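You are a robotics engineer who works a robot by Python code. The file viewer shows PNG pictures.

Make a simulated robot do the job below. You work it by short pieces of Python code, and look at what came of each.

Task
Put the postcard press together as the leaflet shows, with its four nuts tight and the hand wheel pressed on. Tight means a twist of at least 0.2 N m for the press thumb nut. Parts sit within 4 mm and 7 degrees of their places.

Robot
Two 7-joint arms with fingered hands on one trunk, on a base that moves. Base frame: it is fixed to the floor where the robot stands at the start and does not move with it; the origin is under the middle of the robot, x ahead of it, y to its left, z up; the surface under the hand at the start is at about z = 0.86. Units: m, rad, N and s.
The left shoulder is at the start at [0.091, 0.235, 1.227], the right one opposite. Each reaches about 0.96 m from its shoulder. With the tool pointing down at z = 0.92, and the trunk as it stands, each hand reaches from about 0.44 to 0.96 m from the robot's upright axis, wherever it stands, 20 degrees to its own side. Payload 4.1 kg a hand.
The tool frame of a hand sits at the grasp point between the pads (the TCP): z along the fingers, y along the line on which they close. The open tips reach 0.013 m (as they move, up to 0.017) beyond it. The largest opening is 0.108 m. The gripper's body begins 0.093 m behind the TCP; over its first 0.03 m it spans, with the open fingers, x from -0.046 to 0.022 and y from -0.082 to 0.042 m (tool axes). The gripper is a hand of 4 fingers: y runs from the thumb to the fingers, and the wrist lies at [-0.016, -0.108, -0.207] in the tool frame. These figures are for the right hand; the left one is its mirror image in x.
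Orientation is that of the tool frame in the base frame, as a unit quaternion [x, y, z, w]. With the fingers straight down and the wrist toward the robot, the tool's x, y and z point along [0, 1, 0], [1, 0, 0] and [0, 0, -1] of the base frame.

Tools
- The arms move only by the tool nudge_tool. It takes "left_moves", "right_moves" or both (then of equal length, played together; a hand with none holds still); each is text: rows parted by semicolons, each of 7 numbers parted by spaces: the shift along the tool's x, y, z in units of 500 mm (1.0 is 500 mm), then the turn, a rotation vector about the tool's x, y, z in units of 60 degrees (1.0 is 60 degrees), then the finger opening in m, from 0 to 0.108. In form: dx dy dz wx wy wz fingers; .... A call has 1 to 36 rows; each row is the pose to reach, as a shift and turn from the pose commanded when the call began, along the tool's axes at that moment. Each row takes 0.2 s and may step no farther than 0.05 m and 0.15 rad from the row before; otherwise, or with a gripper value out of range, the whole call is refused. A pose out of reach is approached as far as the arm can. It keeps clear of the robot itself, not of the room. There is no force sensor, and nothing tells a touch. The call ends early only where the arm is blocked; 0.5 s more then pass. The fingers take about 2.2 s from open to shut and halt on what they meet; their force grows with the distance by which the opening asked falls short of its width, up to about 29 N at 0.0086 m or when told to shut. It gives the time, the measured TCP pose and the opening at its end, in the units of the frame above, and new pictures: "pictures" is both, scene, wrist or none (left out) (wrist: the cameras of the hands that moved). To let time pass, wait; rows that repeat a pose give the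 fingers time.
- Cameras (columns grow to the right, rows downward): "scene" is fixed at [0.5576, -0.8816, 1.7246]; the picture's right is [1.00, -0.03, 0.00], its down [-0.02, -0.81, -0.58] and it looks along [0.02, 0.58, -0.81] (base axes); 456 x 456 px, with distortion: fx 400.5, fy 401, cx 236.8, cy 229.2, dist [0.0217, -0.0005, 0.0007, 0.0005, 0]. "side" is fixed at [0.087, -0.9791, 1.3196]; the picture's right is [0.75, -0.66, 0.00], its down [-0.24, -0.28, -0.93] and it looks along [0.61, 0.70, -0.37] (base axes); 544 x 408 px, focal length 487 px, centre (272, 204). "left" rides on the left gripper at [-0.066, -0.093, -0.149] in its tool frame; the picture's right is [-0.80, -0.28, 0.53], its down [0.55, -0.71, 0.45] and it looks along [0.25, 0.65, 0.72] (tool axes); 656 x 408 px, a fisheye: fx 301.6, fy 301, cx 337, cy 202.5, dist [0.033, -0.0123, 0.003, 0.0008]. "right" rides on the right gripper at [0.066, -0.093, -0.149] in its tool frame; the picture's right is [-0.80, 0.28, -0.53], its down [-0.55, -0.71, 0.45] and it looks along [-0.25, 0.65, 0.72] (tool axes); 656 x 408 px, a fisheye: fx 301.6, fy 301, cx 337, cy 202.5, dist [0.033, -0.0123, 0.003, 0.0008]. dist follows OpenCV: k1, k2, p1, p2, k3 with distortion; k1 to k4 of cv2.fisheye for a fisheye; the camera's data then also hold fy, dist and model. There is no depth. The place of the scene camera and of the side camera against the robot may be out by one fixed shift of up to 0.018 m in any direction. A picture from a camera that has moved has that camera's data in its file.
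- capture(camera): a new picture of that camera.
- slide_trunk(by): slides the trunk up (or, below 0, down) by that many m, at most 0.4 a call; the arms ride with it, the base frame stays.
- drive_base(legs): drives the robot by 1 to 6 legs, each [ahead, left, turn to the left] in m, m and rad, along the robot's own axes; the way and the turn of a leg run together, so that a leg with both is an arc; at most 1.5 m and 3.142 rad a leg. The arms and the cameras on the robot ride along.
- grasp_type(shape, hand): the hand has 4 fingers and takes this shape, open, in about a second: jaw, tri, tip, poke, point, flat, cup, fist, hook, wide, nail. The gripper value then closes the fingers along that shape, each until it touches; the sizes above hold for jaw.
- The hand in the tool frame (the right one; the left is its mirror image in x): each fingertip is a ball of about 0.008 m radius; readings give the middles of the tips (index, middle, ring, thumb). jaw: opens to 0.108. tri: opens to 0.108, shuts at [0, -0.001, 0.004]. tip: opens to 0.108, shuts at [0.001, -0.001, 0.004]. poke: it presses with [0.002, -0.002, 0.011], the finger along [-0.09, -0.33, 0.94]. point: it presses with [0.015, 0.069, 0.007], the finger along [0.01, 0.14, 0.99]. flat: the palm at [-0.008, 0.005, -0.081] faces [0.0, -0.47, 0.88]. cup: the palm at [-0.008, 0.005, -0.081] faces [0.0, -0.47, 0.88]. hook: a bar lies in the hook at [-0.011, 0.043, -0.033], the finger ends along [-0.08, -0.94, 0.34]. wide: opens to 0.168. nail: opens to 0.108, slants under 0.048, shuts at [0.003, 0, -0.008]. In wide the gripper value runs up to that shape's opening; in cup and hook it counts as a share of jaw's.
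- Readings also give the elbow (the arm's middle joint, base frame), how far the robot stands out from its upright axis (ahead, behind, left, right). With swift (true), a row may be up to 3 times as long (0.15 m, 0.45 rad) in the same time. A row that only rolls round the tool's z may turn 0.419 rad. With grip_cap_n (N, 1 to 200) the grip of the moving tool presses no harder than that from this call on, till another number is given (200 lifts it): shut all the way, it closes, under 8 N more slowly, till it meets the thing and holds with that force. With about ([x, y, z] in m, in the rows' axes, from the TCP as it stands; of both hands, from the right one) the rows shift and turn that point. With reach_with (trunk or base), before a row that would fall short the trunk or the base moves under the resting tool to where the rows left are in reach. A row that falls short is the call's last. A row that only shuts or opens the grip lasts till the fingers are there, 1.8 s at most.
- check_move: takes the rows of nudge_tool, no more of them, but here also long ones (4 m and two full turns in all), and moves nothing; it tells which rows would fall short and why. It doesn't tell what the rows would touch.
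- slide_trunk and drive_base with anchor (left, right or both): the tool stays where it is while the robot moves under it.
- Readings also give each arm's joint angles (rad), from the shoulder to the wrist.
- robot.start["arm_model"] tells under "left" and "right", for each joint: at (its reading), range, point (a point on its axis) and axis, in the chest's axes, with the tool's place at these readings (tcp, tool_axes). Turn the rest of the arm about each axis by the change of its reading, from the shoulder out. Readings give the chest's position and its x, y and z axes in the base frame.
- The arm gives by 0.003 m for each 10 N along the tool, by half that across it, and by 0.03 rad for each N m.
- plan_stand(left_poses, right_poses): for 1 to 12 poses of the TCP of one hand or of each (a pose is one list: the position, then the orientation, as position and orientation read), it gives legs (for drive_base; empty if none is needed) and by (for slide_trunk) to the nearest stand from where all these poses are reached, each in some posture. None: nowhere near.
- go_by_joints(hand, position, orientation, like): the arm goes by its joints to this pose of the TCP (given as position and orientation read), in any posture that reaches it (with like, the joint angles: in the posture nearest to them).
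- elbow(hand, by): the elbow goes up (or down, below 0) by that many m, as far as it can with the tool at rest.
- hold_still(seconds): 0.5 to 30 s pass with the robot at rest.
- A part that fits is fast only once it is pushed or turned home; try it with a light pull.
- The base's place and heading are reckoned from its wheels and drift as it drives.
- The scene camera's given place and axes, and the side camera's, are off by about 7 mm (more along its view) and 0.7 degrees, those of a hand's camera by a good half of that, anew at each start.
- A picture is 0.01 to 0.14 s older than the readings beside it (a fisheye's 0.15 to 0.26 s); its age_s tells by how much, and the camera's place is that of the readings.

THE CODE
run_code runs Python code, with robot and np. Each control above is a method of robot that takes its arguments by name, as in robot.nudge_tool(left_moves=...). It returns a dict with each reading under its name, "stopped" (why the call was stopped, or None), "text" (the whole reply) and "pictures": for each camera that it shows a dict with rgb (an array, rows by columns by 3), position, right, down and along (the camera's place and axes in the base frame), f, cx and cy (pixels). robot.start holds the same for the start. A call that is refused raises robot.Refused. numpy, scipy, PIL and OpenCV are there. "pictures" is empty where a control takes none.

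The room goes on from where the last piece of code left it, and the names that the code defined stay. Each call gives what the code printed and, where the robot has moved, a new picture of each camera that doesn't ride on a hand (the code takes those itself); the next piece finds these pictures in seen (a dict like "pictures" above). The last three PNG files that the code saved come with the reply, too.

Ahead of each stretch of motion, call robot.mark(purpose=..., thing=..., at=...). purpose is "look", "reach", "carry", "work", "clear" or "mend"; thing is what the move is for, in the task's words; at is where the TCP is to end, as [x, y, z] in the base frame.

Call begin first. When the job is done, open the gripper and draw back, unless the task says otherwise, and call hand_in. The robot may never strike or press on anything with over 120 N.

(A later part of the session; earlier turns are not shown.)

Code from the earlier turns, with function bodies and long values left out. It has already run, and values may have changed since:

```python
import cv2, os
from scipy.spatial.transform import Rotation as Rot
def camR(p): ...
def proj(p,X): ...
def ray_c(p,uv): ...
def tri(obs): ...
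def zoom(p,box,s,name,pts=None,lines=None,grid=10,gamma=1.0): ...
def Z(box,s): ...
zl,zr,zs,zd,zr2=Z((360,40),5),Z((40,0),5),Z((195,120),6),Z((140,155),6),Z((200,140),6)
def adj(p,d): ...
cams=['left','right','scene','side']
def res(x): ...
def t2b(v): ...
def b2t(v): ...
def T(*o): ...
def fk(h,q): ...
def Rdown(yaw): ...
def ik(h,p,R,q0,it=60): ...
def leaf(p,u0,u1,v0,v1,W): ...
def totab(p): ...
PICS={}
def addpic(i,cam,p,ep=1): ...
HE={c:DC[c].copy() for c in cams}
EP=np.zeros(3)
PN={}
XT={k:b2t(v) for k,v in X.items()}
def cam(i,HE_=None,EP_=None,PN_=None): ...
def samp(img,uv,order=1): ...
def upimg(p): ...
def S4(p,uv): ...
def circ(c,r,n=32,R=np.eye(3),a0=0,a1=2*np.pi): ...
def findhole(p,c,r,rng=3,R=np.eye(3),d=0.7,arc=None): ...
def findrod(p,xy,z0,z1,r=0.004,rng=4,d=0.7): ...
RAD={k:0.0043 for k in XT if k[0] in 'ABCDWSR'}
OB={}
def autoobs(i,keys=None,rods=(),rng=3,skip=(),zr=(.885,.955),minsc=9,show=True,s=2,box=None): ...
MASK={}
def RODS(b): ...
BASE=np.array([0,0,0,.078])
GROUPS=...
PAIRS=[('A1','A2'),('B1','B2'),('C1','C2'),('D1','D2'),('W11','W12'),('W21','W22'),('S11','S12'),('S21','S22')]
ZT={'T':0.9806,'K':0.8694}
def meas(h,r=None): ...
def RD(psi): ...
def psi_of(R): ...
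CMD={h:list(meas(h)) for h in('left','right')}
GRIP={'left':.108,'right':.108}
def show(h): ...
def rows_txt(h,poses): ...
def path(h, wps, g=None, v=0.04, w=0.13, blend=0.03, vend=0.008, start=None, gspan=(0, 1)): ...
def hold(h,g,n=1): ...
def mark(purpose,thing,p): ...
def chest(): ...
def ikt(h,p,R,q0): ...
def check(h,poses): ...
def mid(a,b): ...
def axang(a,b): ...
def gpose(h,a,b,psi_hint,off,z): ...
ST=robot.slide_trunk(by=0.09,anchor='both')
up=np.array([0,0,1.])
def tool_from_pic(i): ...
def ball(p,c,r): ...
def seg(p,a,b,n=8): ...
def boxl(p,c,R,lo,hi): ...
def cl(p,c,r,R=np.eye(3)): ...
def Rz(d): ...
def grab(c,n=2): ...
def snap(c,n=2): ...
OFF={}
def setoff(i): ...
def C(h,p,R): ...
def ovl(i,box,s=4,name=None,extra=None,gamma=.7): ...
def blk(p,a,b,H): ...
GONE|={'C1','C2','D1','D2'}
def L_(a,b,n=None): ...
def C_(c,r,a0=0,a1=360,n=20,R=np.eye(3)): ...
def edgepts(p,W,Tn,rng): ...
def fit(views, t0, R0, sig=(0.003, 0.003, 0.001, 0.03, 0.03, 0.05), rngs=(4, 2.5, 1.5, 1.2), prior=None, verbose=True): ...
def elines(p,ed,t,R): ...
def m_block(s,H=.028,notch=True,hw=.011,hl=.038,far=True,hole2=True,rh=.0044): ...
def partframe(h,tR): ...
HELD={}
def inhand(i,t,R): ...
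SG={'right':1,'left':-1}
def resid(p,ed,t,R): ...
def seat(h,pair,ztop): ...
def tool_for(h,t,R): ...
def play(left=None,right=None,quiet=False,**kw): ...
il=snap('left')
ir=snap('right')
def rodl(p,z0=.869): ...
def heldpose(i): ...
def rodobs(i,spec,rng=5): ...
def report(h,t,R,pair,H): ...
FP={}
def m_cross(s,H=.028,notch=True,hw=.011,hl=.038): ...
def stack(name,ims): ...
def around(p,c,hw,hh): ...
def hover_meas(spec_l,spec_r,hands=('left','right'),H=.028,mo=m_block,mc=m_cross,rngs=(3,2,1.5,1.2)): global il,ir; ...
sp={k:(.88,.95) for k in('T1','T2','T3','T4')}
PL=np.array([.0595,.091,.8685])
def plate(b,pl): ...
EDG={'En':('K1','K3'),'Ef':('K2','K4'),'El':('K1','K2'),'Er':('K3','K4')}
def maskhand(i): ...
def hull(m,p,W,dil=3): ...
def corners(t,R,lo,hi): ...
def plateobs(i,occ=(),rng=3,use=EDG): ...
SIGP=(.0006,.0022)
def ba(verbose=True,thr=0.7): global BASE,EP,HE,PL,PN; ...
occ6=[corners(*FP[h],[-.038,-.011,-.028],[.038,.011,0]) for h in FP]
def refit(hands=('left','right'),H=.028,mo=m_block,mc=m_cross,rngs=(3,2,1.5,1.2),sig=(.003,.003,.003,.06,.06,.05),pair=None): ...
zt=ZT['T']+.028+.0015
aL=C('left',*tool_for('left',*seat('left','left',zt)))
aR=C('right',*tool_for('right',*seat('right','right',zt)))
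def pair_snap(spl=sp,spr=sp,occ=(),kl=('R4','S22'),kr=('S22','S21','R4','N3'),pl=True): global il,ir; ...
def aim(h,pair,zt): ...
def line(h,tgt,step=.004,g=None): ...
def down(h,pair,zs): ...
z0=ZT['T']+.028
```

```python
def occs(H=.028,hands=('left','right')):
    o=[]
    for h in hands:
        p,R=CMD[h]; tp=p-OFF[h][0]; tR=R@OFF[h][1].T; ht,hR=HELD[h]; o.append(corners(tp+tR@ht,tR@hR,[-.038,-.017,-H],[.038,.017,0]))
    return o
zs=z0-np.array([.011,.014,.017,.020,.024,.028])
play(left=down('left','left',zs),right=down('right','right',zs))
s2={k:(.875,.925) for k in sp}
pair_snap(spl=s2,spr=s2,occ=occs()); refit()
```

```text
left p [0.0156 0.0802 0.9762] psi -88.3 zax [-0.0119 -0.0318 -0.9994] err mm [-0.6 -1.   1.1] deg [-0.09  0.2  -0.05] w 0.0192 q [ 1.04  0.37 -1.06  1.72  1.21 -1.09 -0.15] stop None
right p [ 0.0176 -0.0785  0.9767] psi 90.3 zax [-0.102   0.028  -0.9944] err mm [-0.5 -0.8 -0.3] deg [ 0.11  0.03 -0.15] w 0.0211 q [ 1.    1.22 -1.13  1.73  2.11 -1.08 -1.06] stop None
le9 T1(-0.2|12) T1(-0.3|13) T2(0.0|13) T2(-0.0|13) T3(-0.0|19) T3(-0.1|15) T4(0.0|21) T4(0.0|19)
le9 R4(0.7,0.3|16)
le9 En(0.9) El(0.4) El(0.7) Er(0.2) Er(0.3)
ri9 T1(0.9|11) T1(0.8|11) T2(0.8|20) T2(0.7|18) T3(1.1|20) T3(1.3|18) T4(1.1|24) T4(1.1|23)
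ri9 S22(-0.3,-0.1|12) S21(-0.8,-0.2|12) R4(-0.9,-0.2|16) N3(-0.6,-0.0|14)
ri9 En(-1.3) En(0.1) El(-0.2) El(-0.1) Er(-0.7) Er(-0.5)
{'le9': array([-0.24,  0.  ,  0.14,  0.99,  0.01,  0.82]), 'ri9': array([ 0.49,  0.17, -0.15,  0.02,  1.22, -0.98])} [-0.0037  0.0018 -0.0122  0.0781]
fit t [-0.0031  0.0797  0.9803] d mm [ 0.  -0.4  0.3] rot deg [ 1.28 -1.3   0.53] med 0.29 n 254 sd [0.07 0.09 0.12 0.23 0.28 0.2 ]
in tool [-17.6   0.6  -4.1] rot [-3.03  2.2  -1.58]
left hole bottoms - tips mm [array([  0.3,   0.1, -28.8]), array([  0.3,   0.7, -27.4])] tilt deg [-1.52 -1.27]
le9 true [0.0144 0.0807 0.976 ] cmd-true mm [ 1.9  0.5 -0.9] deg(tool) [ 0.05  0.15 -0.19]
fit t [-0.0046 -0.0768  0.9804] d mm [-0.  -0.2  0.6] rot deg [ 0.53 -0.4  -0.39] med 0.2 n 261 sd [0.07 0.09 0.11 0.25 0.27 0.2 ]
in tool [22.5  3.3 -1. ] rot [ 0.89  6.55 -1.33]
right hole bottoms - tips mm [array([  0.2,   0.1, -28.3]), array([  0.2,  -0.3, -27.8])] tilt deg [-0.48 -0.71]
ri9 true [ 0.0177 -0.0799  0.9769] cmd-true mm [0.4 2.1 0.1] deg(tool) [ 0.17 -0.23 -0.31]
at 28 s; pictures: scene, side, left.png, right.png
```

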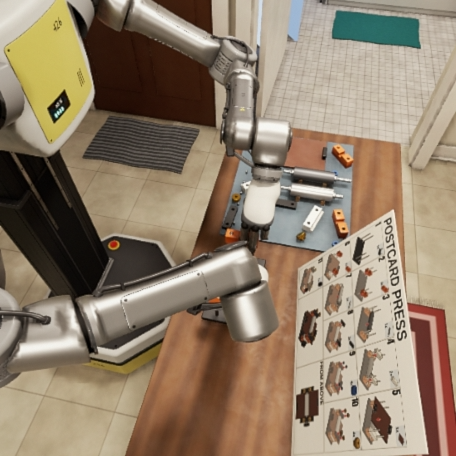

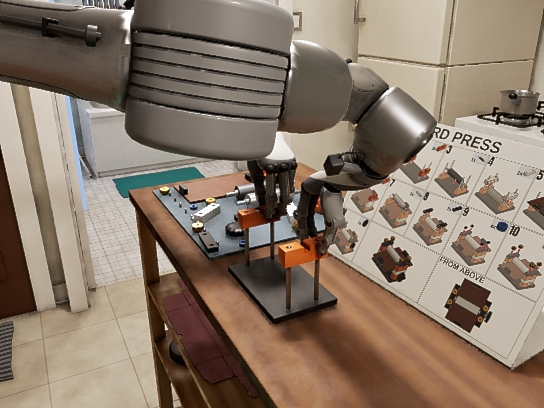

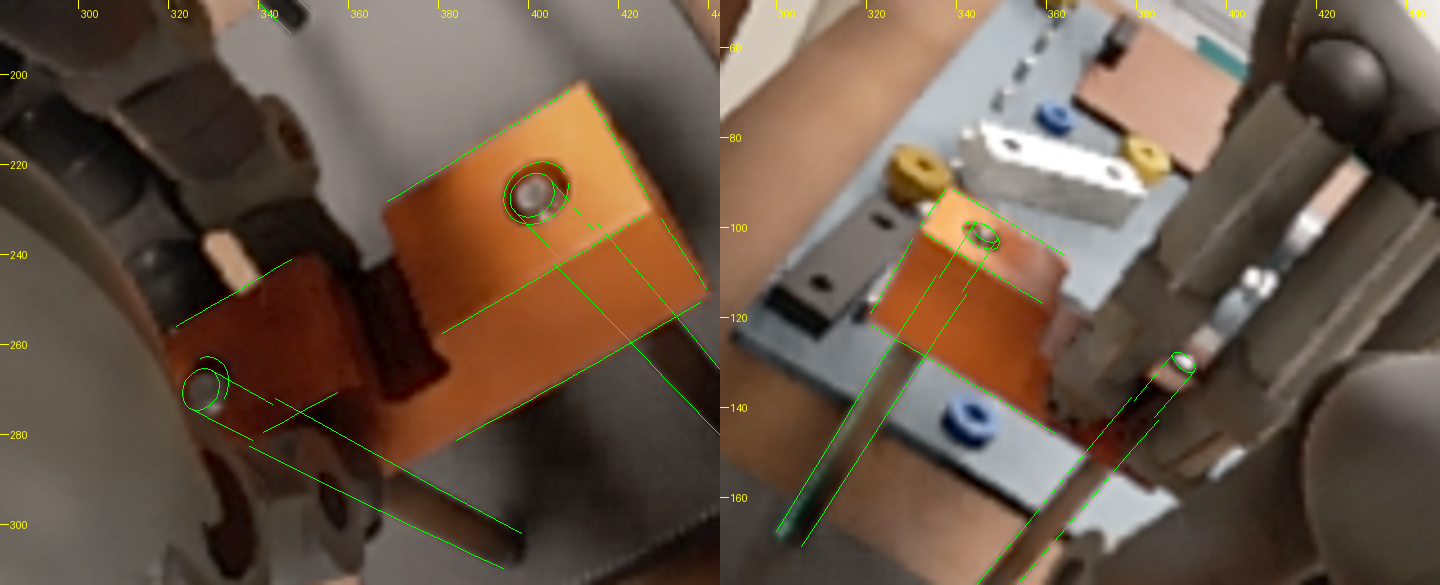

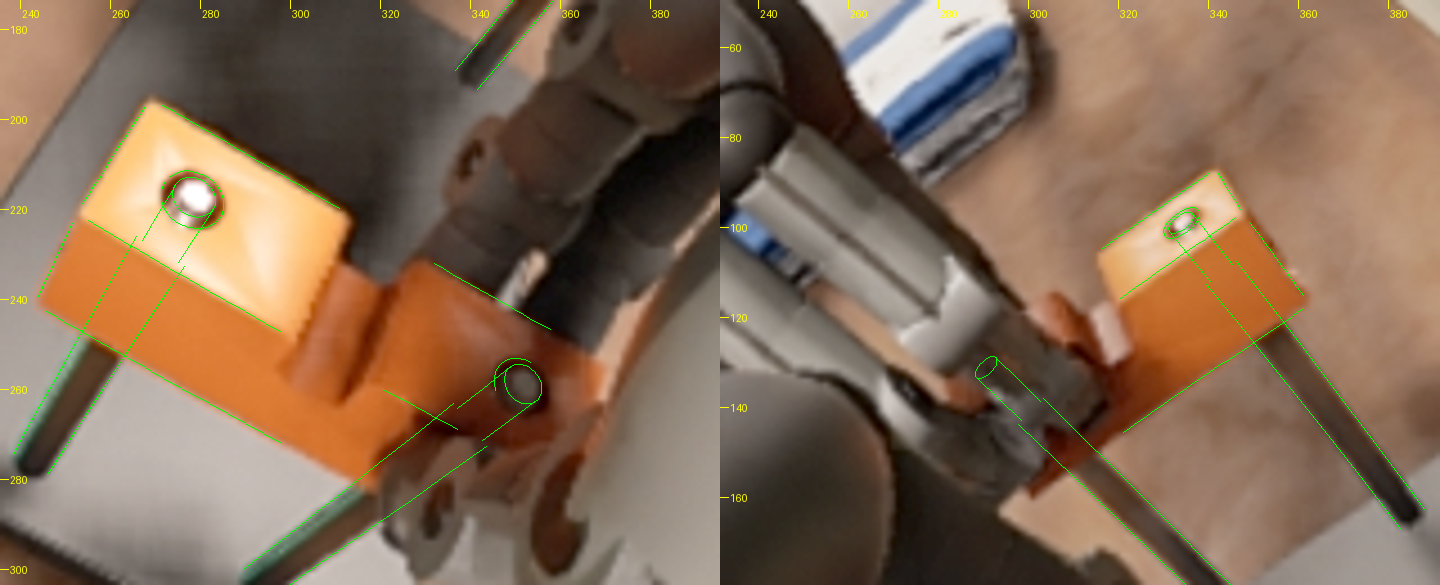

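```python
zs=np.r_[np.arange(.974,.915,-.009),.914,.910,.906]
play(left=down('left','left',zs),right=down('right','right',zs),grip_cap_n=7)
print(ST['left_fingertips'],ST['right_fingertips'])
il=snap('left'); ir=snap('right'); isd=snap('side')
for h,i in(('left',il),('right',ir)):
    p=cam(i); t,R=heldpose(i); zoom(p,(170,80,520,340),4,h+'.png',lines=rodl(p)+elines(p,m_block(SG[h]),t,R),gamma=.7,grid=20)
zoom(cam(isd),(210,170,360,330),6,'s.png',gamma=.7)
```

```text
left p [0.0154 0.0805 0.9022] psi -89.0 zax [-0.0397 -0.0533 -0.9978] err mm [-1.1 -0.5  1.9] deg [-0.09  0.22 -0.18] w 0.0195 q [ 0.95  0.33 -1.1   1.59  1.22 -0.99 -0.29] stop None
right p [ 0.0176 -0.0771  0.9018] psi 90.7 zax [-0.1088  0.0168 -0.9939] err mm [-0.6  0.1 -0.7] deg [ 0.22 -0.07 -0.21] w 0.0197 q [ 0.93  1.13 -1.18  1.63  2.05 -1.03 -1.14] stop None
[[-0.0091, 0.0161, 0.0041], [0.0092, 0.0163, 0.0044], [0.027, -0.0045, -0.0712], [0.0, -0.0182, 0.0028]] [[0.0097, 0.0188, 0.0043], [-0.0088, 0.0184, 0.0045], [-0.0273, -0.0038, -0.0712], [-0.0007, -0.016, 0.0038]]
at 30 s; pictures: scene, side, left.png, right.png, s.png
```

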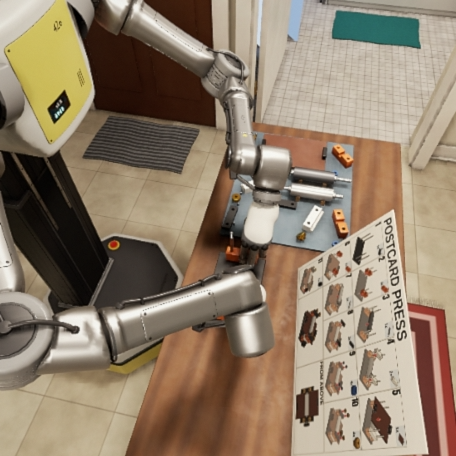

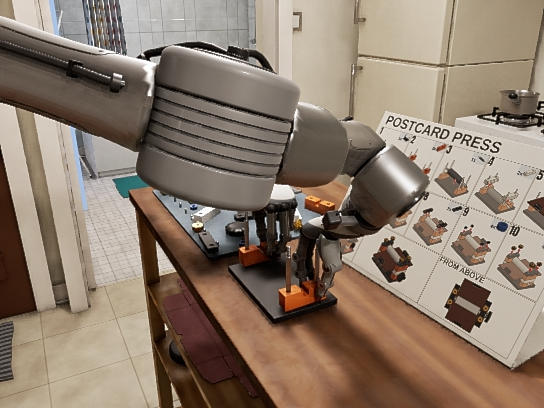

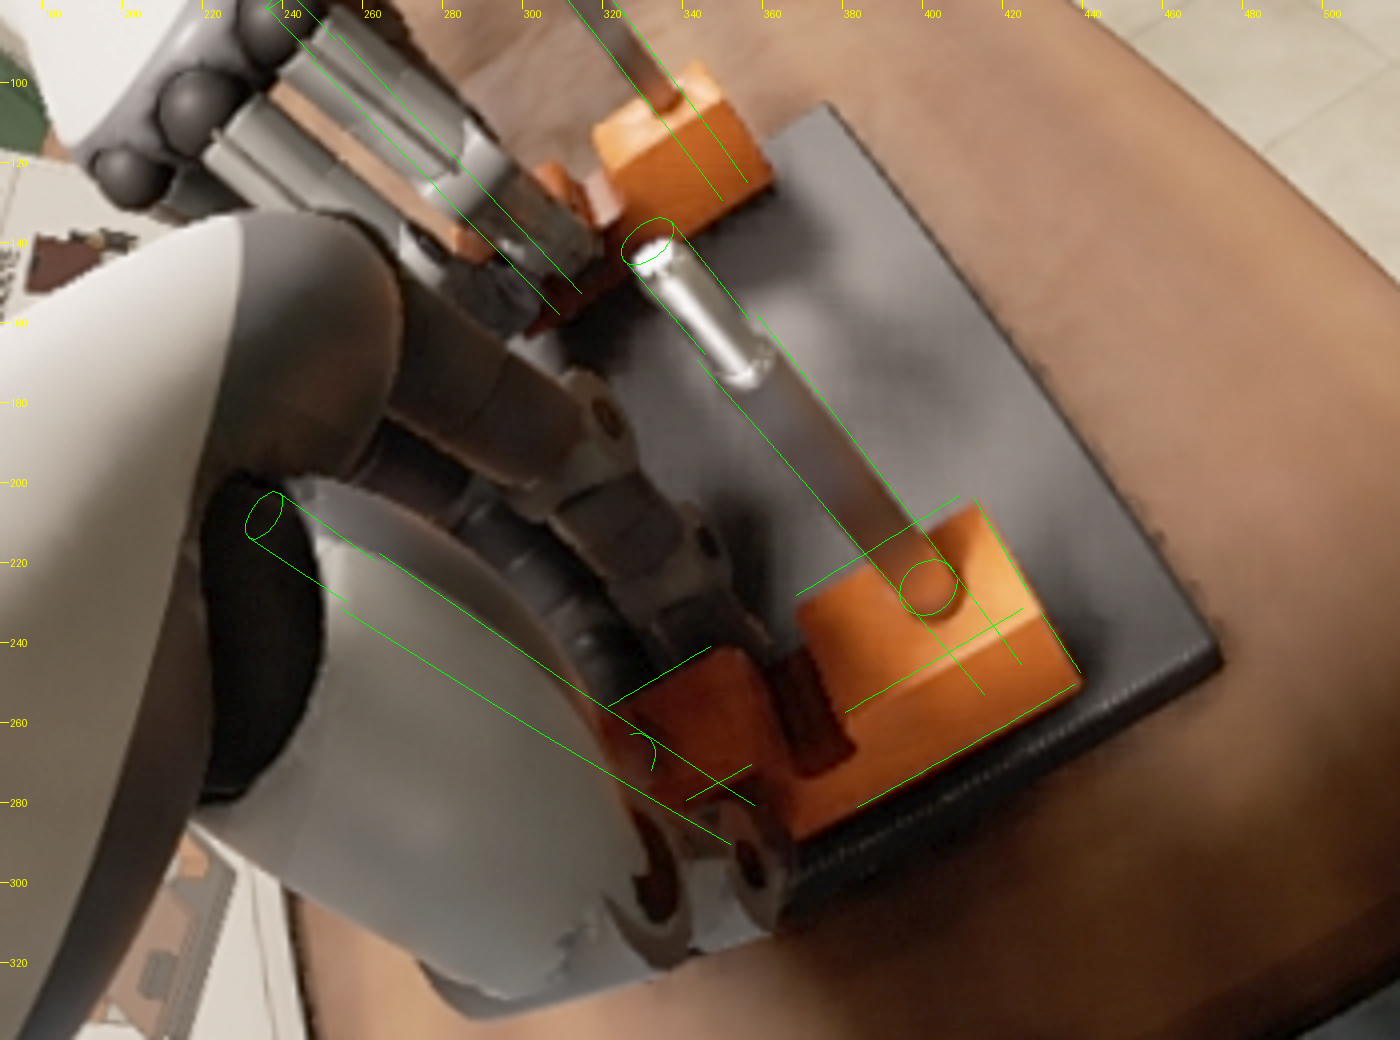

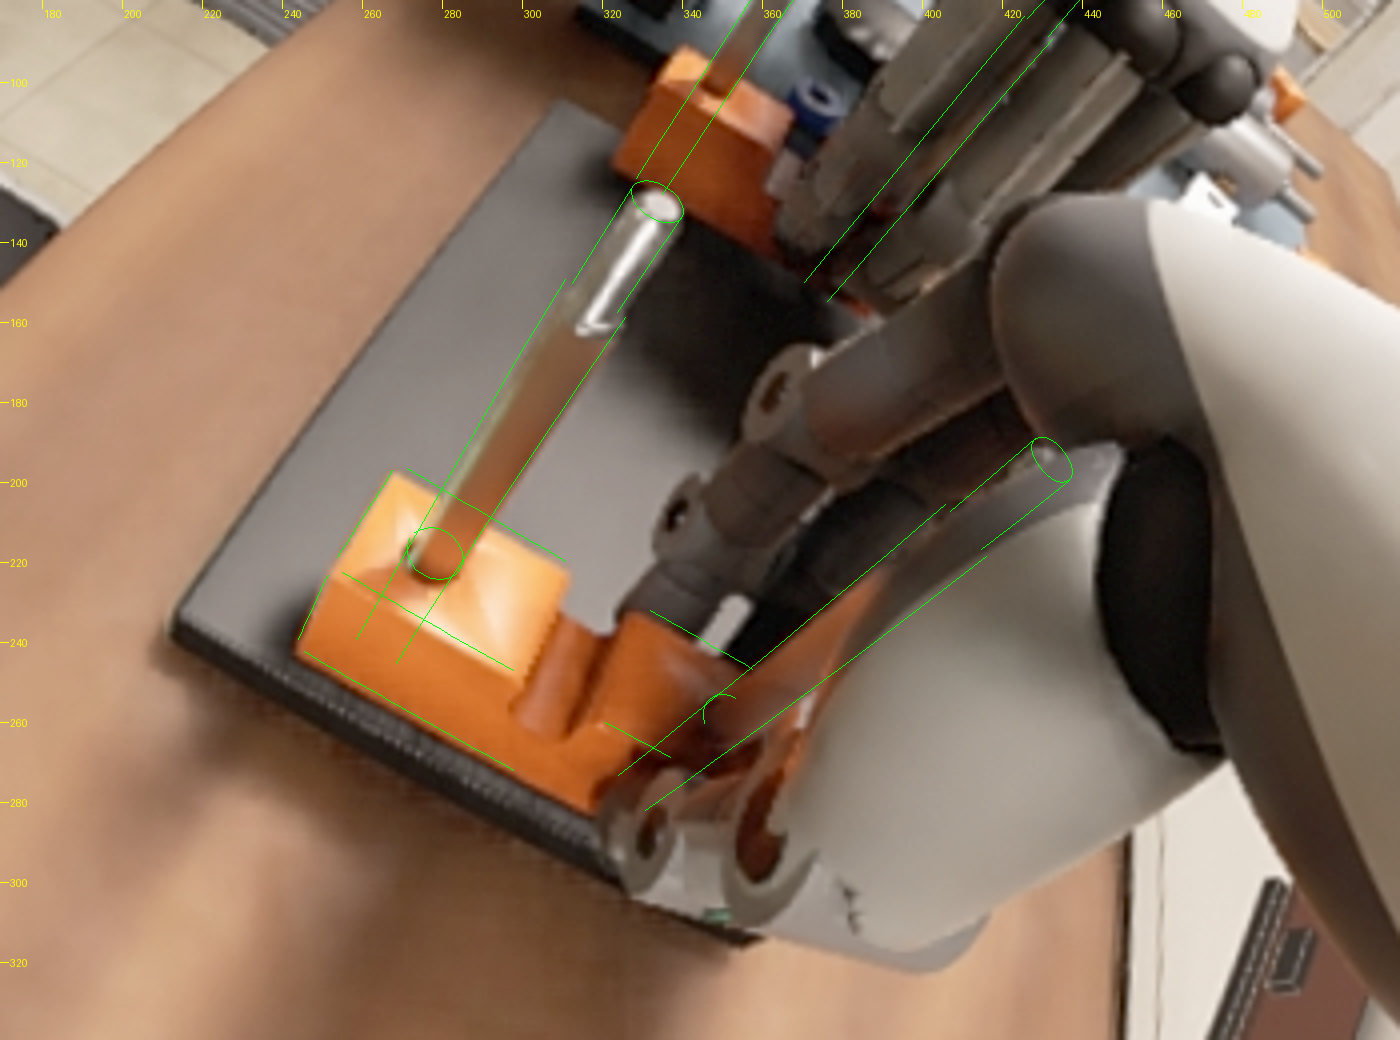

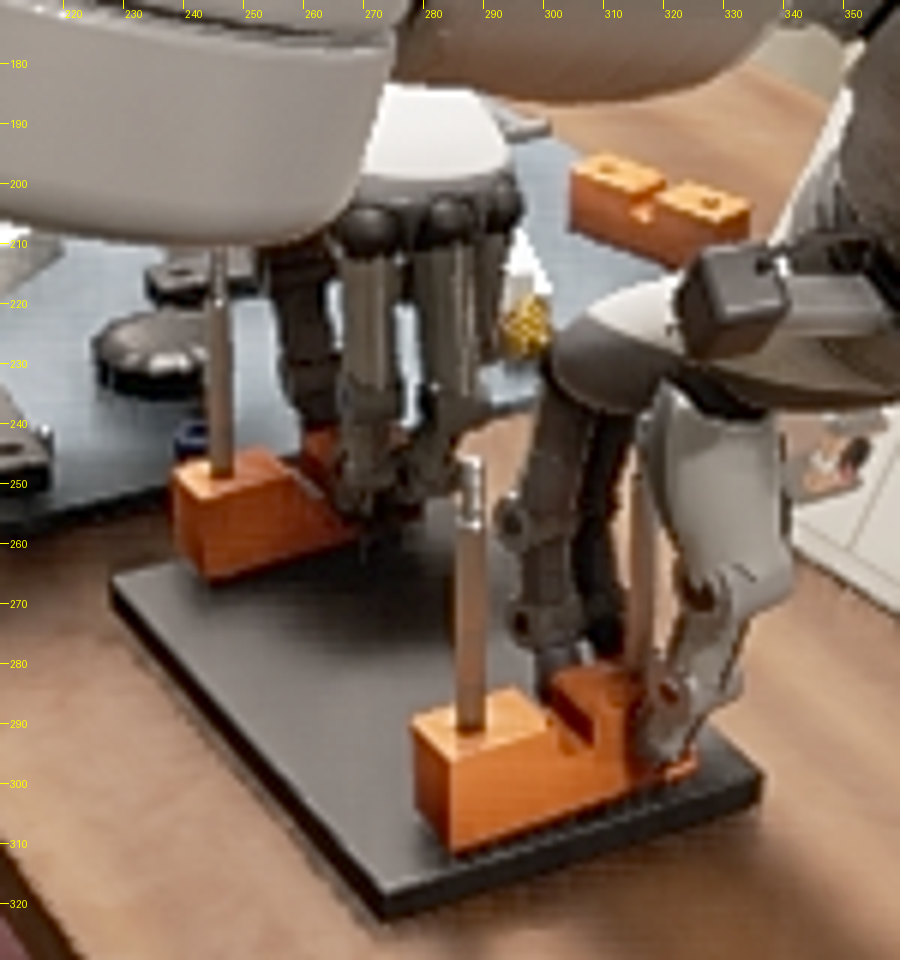

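```python
def TT(*o): 
    x,e=tri([(cam(i),u) for i,u in o]); print(x,[np.abs(v).max() for v in e]); return x
dn=TT(('le0',zl(647,657)),('ri0',zr(591,286)),('le3',Z((290,110),5)(420,138)),('ri3',(106.3,106)))
df=TT(('le0',zl(434,281)),('ri0',zr(966,170)),('sc0',zs(938,362)),('ri3',(270,48)),('le1',Z((330,140),4)(71,357)))
sn=TT(('le0',zl(832,573)),('ri0',zr(693,386)),('ri3',Z((140,130),5)(58,178)),('le3',(429.5,98)))
sf=TT(('le0',zl(603,237)),('ri0',zr(1036,264)),('sc0',zs(887,459)),('le1',Z((330,140),4)(209,305)),('ri3',(299,89)))
def cyl(p,c,ax,r,s0,s1):
    m=c+ax*(s0+s1)/2-p['position']; m-=ax*(m@ax); d=np.linalg.norm(m); m/=d; w=np.cross(ax,m); Ls=[]
    for sg in(1,-1):
        o=r*(sg*w*np.sqrt(1-(r/d)**2)-m*r/d); Ls.append(seg(p,c+ax*s0+o,c+ax*s1+o))
    Rm=np.array([m,w,ax]).T
    return Ls+[cl(p,c+ax*s0,r,Rm),cl(p,c+ax*s1,r,Rm)]
RB=.018
def roller(p,c,ax,s0,s1): return cyl(p,c,ax,RB,-.060,.060)+cyl(p,c,ax,.005,s0,-.066)+cyl(p,c,ax,.005,.066,s1)+cyl(p,c,ax,.007,-.066,-.06)+cyl(p,c,ax,.007,.06,.066)
axd=(df-dn)/np.linalg.norm(df-dn); axs=(sf-sn)/np.linalg.norm(sf-sn); print(np.linalg.norm(df-dn),np.linalg.norm(sf-sn),axd,axs)
cs=(sn+sf)/2; hs=np.linalg.norm(sf-sn)/2; cd=dn+axd*hs; Ld=np.linalg.norm(df-dn)-hs; print(cd,cs,hs,Ld)
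for i,box,s in(('ri3',(90,30,320,185),6),('le1',(335,205,445,340),8)):
    p=cam(i); zoom(p,box,s,i+'.png',lines=roller(p,cd,axd,-hs,Ld)+roller(p,cs,axs,-hs,hs),gamma=.8)
```

```text
[0.0618 0.3931 0.8876] [np.float64(0.23), np.float64(0.22), np.float64(0.65), np.float64(0.2)]
Traceback (most recent call last):
  File "code31", line 5, in <module>
    df=TT(('le0',zl(434,281)),('ri0',zr(966,170)),('sc0',zs(938,362)),('ri3',(270,48)),('le1',Z((330,140),4)(71,357)))
                                                         ~~^^^^^^^^^
TypeError: 'numpy.ndarray' object is not callable
at 30 s; pictures: none, as the robot has not moved
```

```python
zsc=Z((195,120),6)
df=TT(('le0',zl(434,281)),('ri0',zr(966,170)),('sc0',zsc(938,362)),('ri3',(270,48)),('le1',Z((330,140),4)(71,357)))
sn=TT(('le0',zl(832,573)),('ri0',zr(693,386)),('ri3',Z((140,130),5)(58,178)),('le3',(429.5,98)))
sf=TT(('le0',zl(603,237)),('ri0',zr(1036,264)),('sc0',zsc(887,459)),('le1',Z((330,140),4)(209,305)),('ri3',(299,89)))
def cyl(p,c,ax,r,s0,s1):
    m=c+ax*(s0+s1)/2-p['position']; m-=ax*(m@ax); d=np.linalg.norm(m); m/=d; w=np.cross(ax,m); Ls=[]
    for sg in(1,-1):
        o=r*(sg*w*np.sqrt(1-(r/d)**2)-m*r/d); Ls.append(seg(p,c+ax*s0+o,c+ax*s1+o))
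    Rm=np.array([m,w,ax]).T
    return Ls+[cl(p,c+ax*s0,r,Rm),cl(p,c+ax*s1,r,Rm)]
RB=.018
def roller(p,c,ax,s0,s1): return cyl(p,c,ax,RB,-.060,.060)+cyl(p,c,ax,.005,s0,-.066)+cyl(p,c,ax,.005,.066,s1)+cyl(p,c,ax,.007,-.066,-.06)+cyl(p,c,ax,.007,.06,.066)
axd=(df-dn)/np.linalg.norm(df-dn); axs=(sf-sn)/np.linalg.norm(sf-sn); print(np.linalg.norm(df-dn),np.linalg.norm(sf-sn),axd,axs)
cs=(sn+sf)/2; hs=np.linalg.norm(sf-sn)/2; cd=dn+axd*hs; Ld=np.linalg.norm(df-dn)-hs; print(cd,cs,hs,Ld)
for i,box,s in(('ri3',(90,30,320,185),6),('le1',(335,205,445,340),8)):
    p=cam(i); zoom(p,box,s,i+'.png',lines=roller(p,cd,axd,-hs,Ld)+roller(p,cs,axs,-hs,hs),gamma=.8)
```

```text
[0.2555 0.3928 0.8887] [np.float64(0.37), np.float64(0.36), np.float64(0.55), np.float64(0.83), np.float64(0.83)]
[0.0619 0.3286 0.8879] [np.float64(0.29), np.float64(0.91), np.float64(0.87), np.float64(1.41)]
[0.2355 0.3272 0.8899] [np.float64(0.6), np.float64(0.12), np.float64(0.25), np.float64(0.05), np.float64(0.93)]
0.1936604878135308 0.17368969329015624 [ 1.     -0.0012  0.0054] [ 0.9999 -0.008   0.0119]
[0.1487 0.393  0.8881] [0.1487 0.3279 0.8889] 0.08684484664507812 0.10681564116845267
at 30 s; pictures: ri3.png, le1.png
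```

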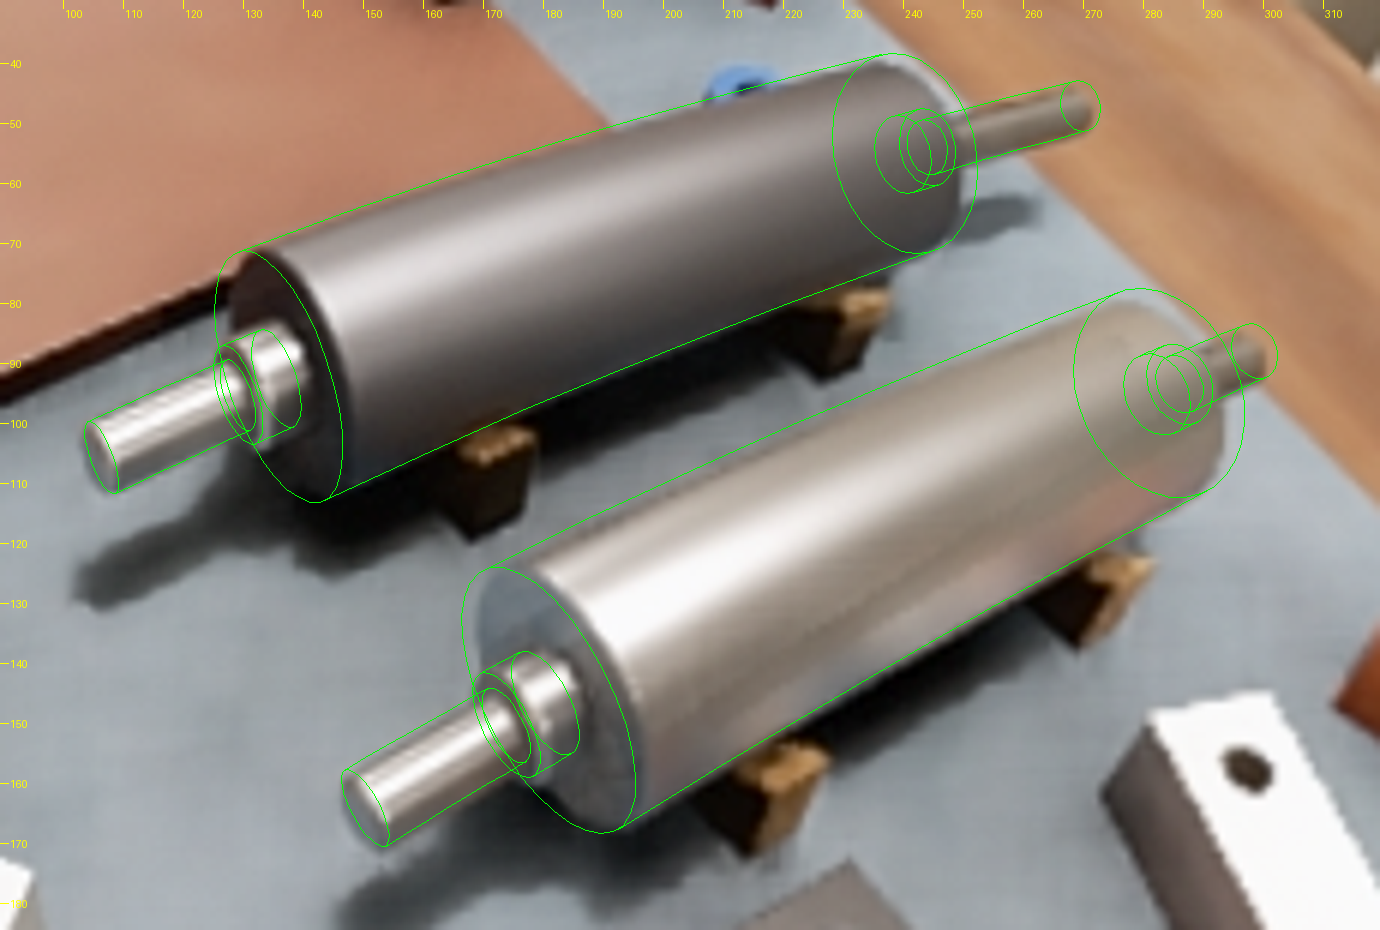

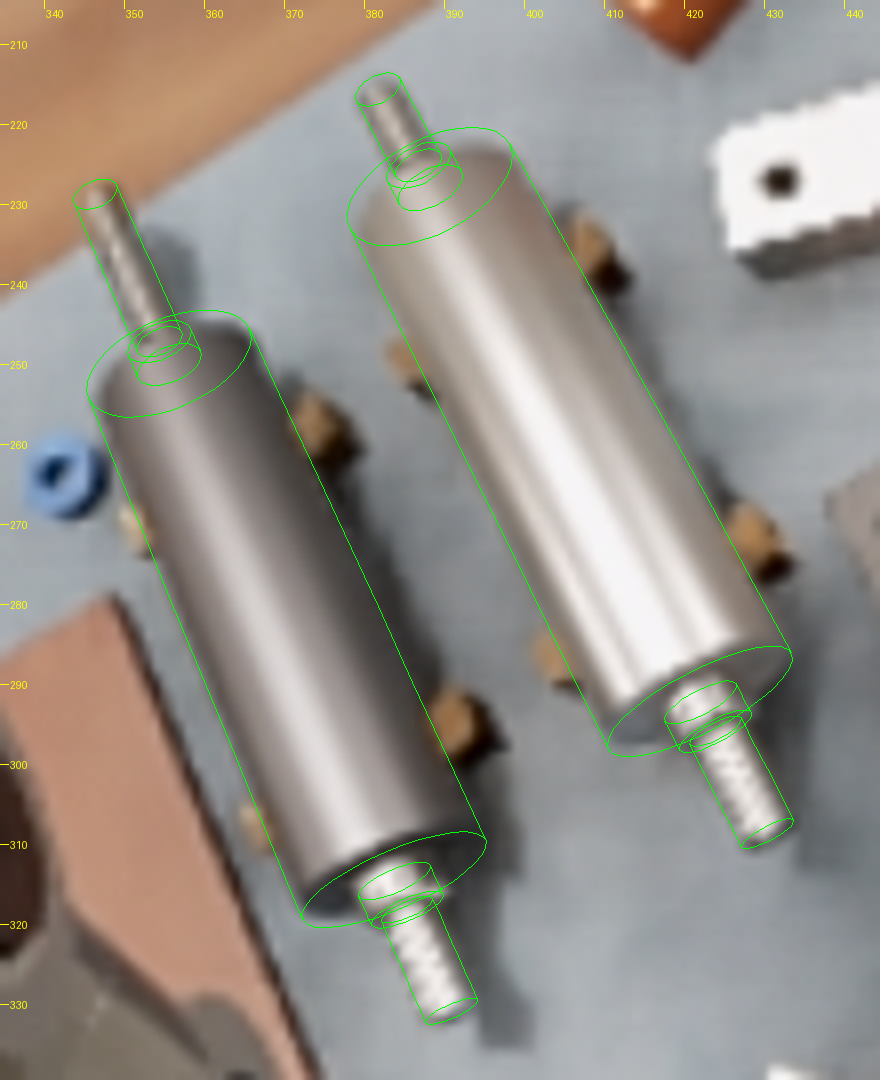

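```python
cd=np.array([.1482,.393,.8882]); cs=np.array([.1482,.328,.8885]); RB=.0177
mark('clear','orange bearing blocks',CMD['right'][0]+up*.11)
play(left=hold('left',.042),right=hold('right',.042),grip_cap_n=200,quiet=True)
gL=(cd+[.004,0,.001],RD(90))
wl=[(CMD['left'][0]+up*.125,None),(np.array([.07,.22,1.04]),RD(-10)),(gL[0]+up*.11,RD(85)),(gL[0]+up*.045,RD(90))]
wr=[(CMD['right'][0]+up*.125,None),(np.array([.02,-.21,1.03]),RD(90))]
pl=path('left',wl,g=.048,blend=.015,w=.145); pr_=path('right',wr,blend=.015); print(len(pl),len(pr_))
check('left',pl)
```

```text
29 9
every row is in reach
left fingertips at the last pose, as now bent (base frame): [[0.844, -0.063, 0.931], [0.825, -0.058, 0.931], [0.8, -0.089, 0.995], [0.819, -0.115, 0.932]]
at 32 s; pictures: scene, side
```

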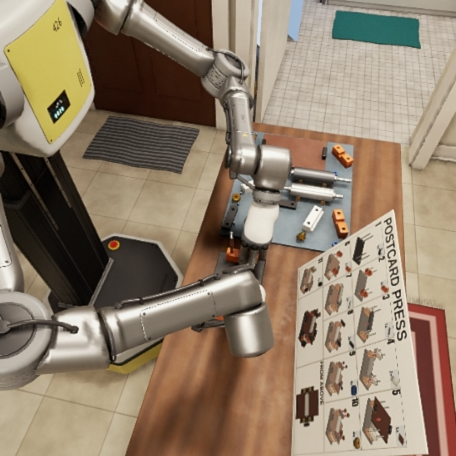

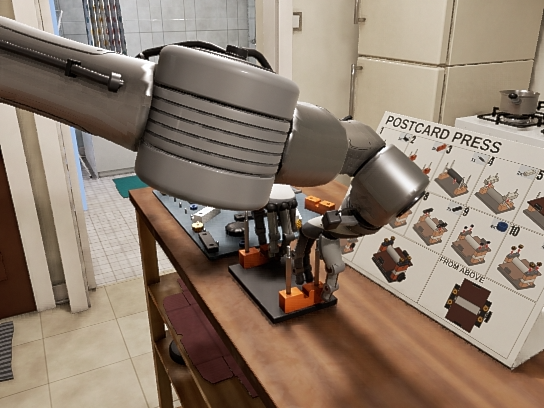

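```python
play(left=path('left',wl[:1]),right=path('right',wr[:1]),quiet=True)
mark('reach','lower roller',gL[0])
ST=robot.grasp_type(shape='jaw',hand='left'); GRIP['left']=.108
pl=path('left',wl[1:],g=.048,w=.145,gspan=(0,.6)); pr_=path('right',wr[1:])
play(left=pl,right=pr_); print(ST['left_fingertips'])
il=snap('left'); ir=snap('right')
p=cam(il); zoom(p,(0,0,656,408),2,'left.png',lines=roller(p,cd,np.array([1.,0,0]),-.087,.107),pts=proj(p,np.array([XT[k] for k in RAD if k not in GONE])),grid=50)
p=cam(ir); 
def seated(p,pair,ztop,H): t,R=seat('x',pair,ztop); return boxl(p,t,R,[-.038,-.011,-H],[.038,.011,0])
zoom(p,(180,60,420,240),6,'right.png',lines=rodl(p,.898)+seated(p,'left',.8975,.028)+seated(p,'right',.8975,.028),gamma=.7)
```

```text
left p [0.1517 0.3925 0.9355] psi 90.1 zax [-0.0079 -0.0009 -1.    ] err mm [-0.5 -0.5  1.3] deg [-0.05  0.46  0.09] w 0.048 q [ 1.23  0.51 -1.4   1.35  1.07 -1.9   2.66] stop None
right p [ 0.0192 -0.2106  1.03  ] psi 90.2 zax [ 0.0022 -0.0018 -1.    ] err mm [-0.8 -0.6 -0. ] deg [-0.1  -0.13  0.2 ] w 0.0414 q [ 1.    1.42 -1.07  1.61  2.24 -1.22 -1.34] stop None
[[-0.0083, 0.0306, 0.0038], [0.01, 0.0322, 0.0041], [0.0269, 0.032, -0.0002], [0.0031, -0.0317, 0.0031]]
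at 40 s; pictures: scene, side, left.png, right.png
```

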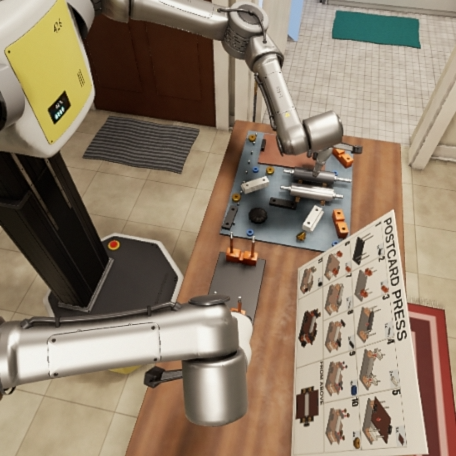

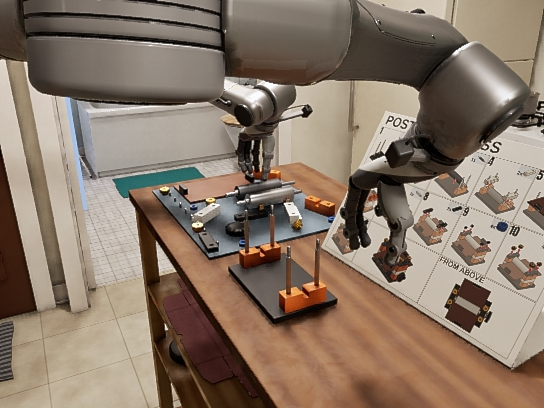

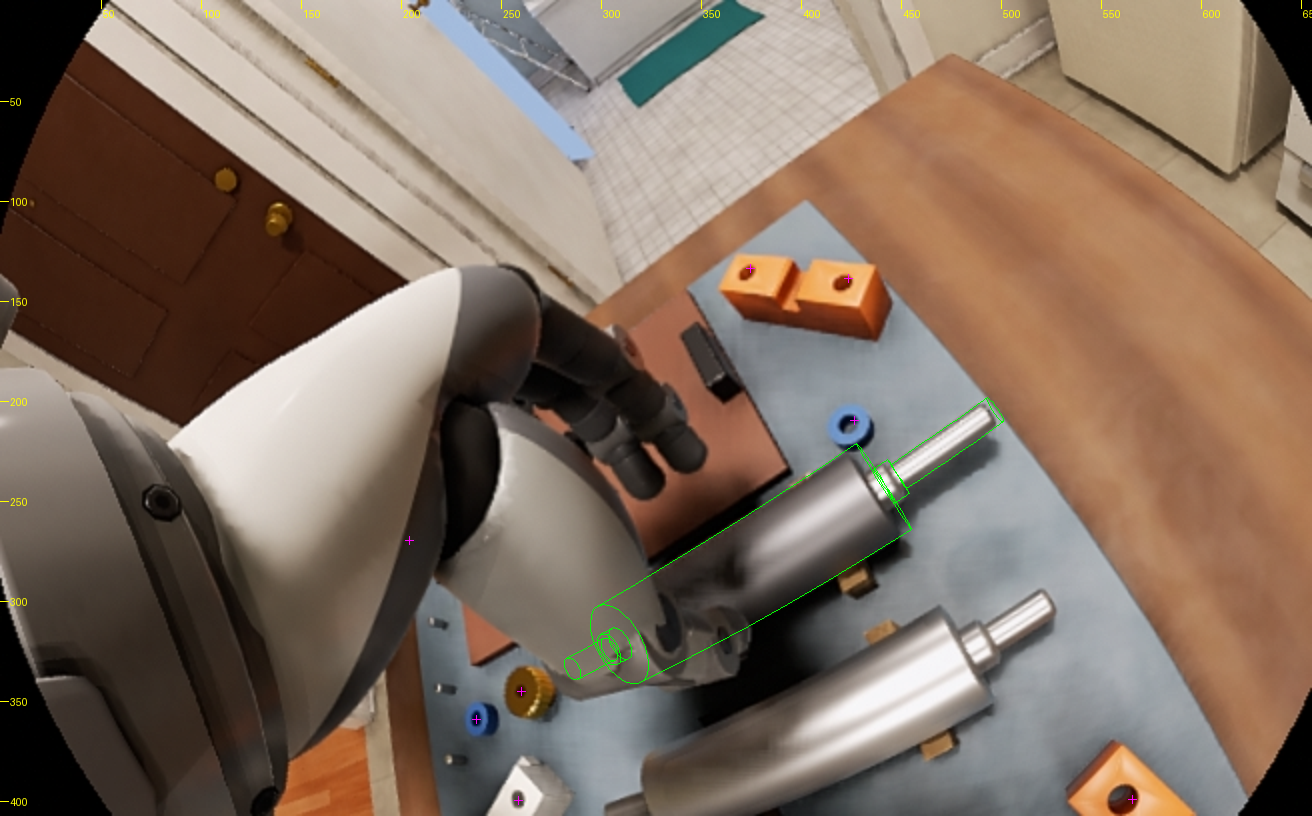

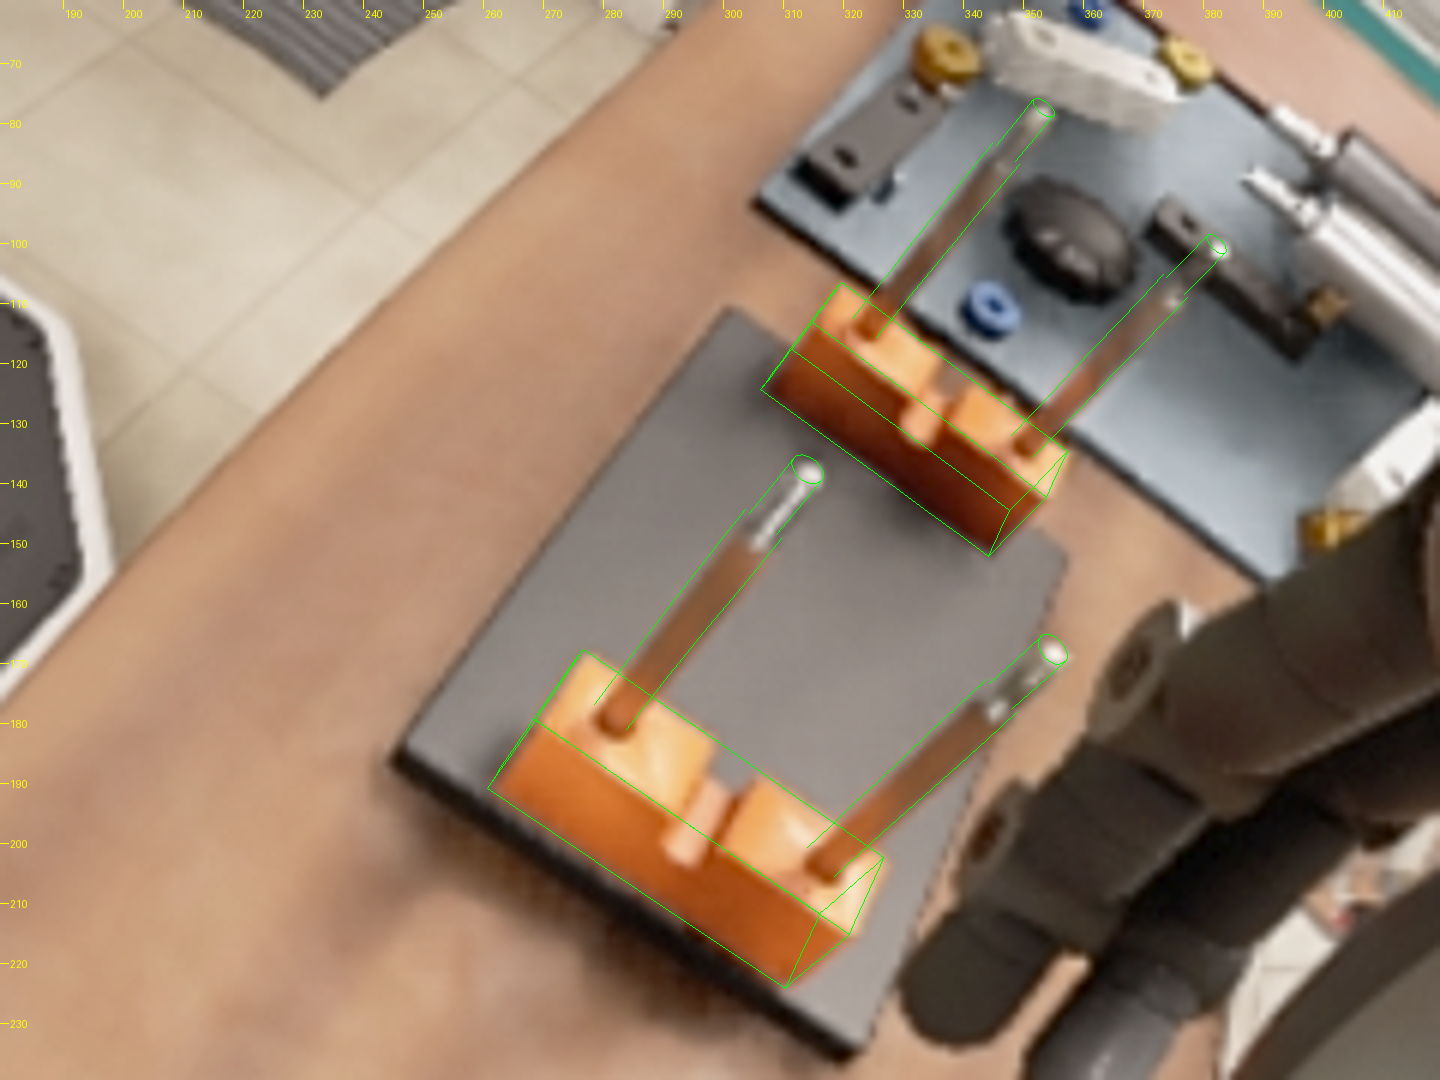

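```python
autoobs(il,keys=['A1','A2','R2','N2','R1','W11','B1'],rng=5)
rodobs(ir,{k:(.905,.96) for k in sp},3); autoobs(ir,keys=['R4','S21','S22','S12'],rng=3); ba()
def sil(p,t,R,r,s0,s1,sides=(1,-1)):
    ax=np.array([1.,0,0]); m=ax*(s0+s1)/2-R.T@(p['position']-t); m[0]=0; d=np.linalg.norm(m); m/=d; w=np.cross(ax,m)
    return [L_(ax*s0+o,ax*s1+o) for o in [r*(sg*w*np.sqrt(1-(r/d)**2)-m*r/d) for sg in sides]]
def endarc(p,t,R,r,s,half=75,back=False):
    ax=np.array([1.,0,0]); m=ax*s-R.T@(p['position']-t); m[0]=0; m/=np.linalg.norm(m); w=np.cross(ax,m)
    return C_(ax*s,r,180-half,180+half,16,np.array([m,w,ax]).T)
def m_roll(p,t,R,L1,x0=.012):
    return sil(p,t,R,RB,x0,.056)+sil(p,t,R,.005,.069,L1-.002)+[endarc(p,t,R,RB-.0003,.058),endarc(p,t,R,.007,.066,60),endarc(p,t,R,.0046,L1,60)]
p=cam(il); ed=m_roll(p,cd,np.eye(3),.107); print(resid(p,ed,cd,np.eye(3)))
eds=m_roll(p,cs,np.eye(3),.087,-.04); print(resid(p,eds,cs,np.eye(3)))
t,R=fit([(p,ed)],cd,np.eye(3),sig=(.002,.002,.0005,1e-4,.003,.01)); t2,R2=fit([(p,eds)],cs,np.eye(3),sig=(.002,.002,.0005,1e-4,.003,.01))
print(resid(p,ed,t,R),resid(p,eds,t2,R2))
zoom(p,(330,190,540,400),6,'left.png',lines=elines(p,ed,t,R)+elines(p,eds,t2,R2),gamma=.8)
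setoff(il)
```

```text
le11 A1(-2.1,2.2|16) A2(-2.7,2.3|17) R2(-3.1,2.0|15) R1(0.2,-0.3|14) W11(-0.1,-0.8|18) B1(-4.8,-0.2|17)
ri11 T1(-0.6|19) T1(-0.7|15) T2(-0.5|17) T2(-0.3|11) T3(-0.8|16) T3(-0.9|14) T4(-0.8|17) T4(-0.8|16)
ri11 R4(-0.2,0.6|13) S21(-0.3,0.8|11) S22(-0.0,0.7|13) S12(-0.1,0.5|13)
rms 0.54 BASE [-0.0038  0.002  -0.0103  0.0781] ztip 0.9806 plate [0.0593 0.0914 0.8699]
left [-0.0017 -0.0025  0.0023  0.0035  0.0046  0.0135]
right [-0.0052 -0.0014 -0.0036 -0.0033  0.0005  0.0029]
z [0.8924 0.8855 0.8764 0.8807 0.8727] PN rms [0.4437 0.3701 0.6395 0.8987 1.3188 0.9679]
 out le5 K2 -2.8; out le5 K2 3.1; out le5 T1r0 2.6; out ri5 K4 2.6;
[-0.2, -0.8, -1.7, -0.1, -0.1, -0.1, -1.2]
[0.7, 0.0, 0.1, 0.3, 0.9, 0.3, -1.25]
fit t [0.1467 0.3928 0.8883] d mm [-1.5 -0.2  0.1] rot deg [-0.    0.07 -0.53] med 0.38 n 132 sd [0.1  0.22 0.41 0.01 0.16 0.15]
fit t [0.1484 0.3281 0.8896] d mm [0.2 0.1 1.1] rot deg [ 0.    0.01 -0.14] med 0.19 n 177 sd [0.07 0.07 0.33 0.01 0.16 0.07]
[0.6, -0.2, -0.3, 1.2, 0.7, -0.2, -0.75] [0.2, -0.2, 0.0, 0.3, 0.8, 0.0, 0.0]
le11 true [0.1533 0.3925 0.9357] cmd-true mm [-1.1  0.5 -1.5] deg(tool) [ 0.04 -0.36 -0.05]
at 40 s; pictures: left.png
```

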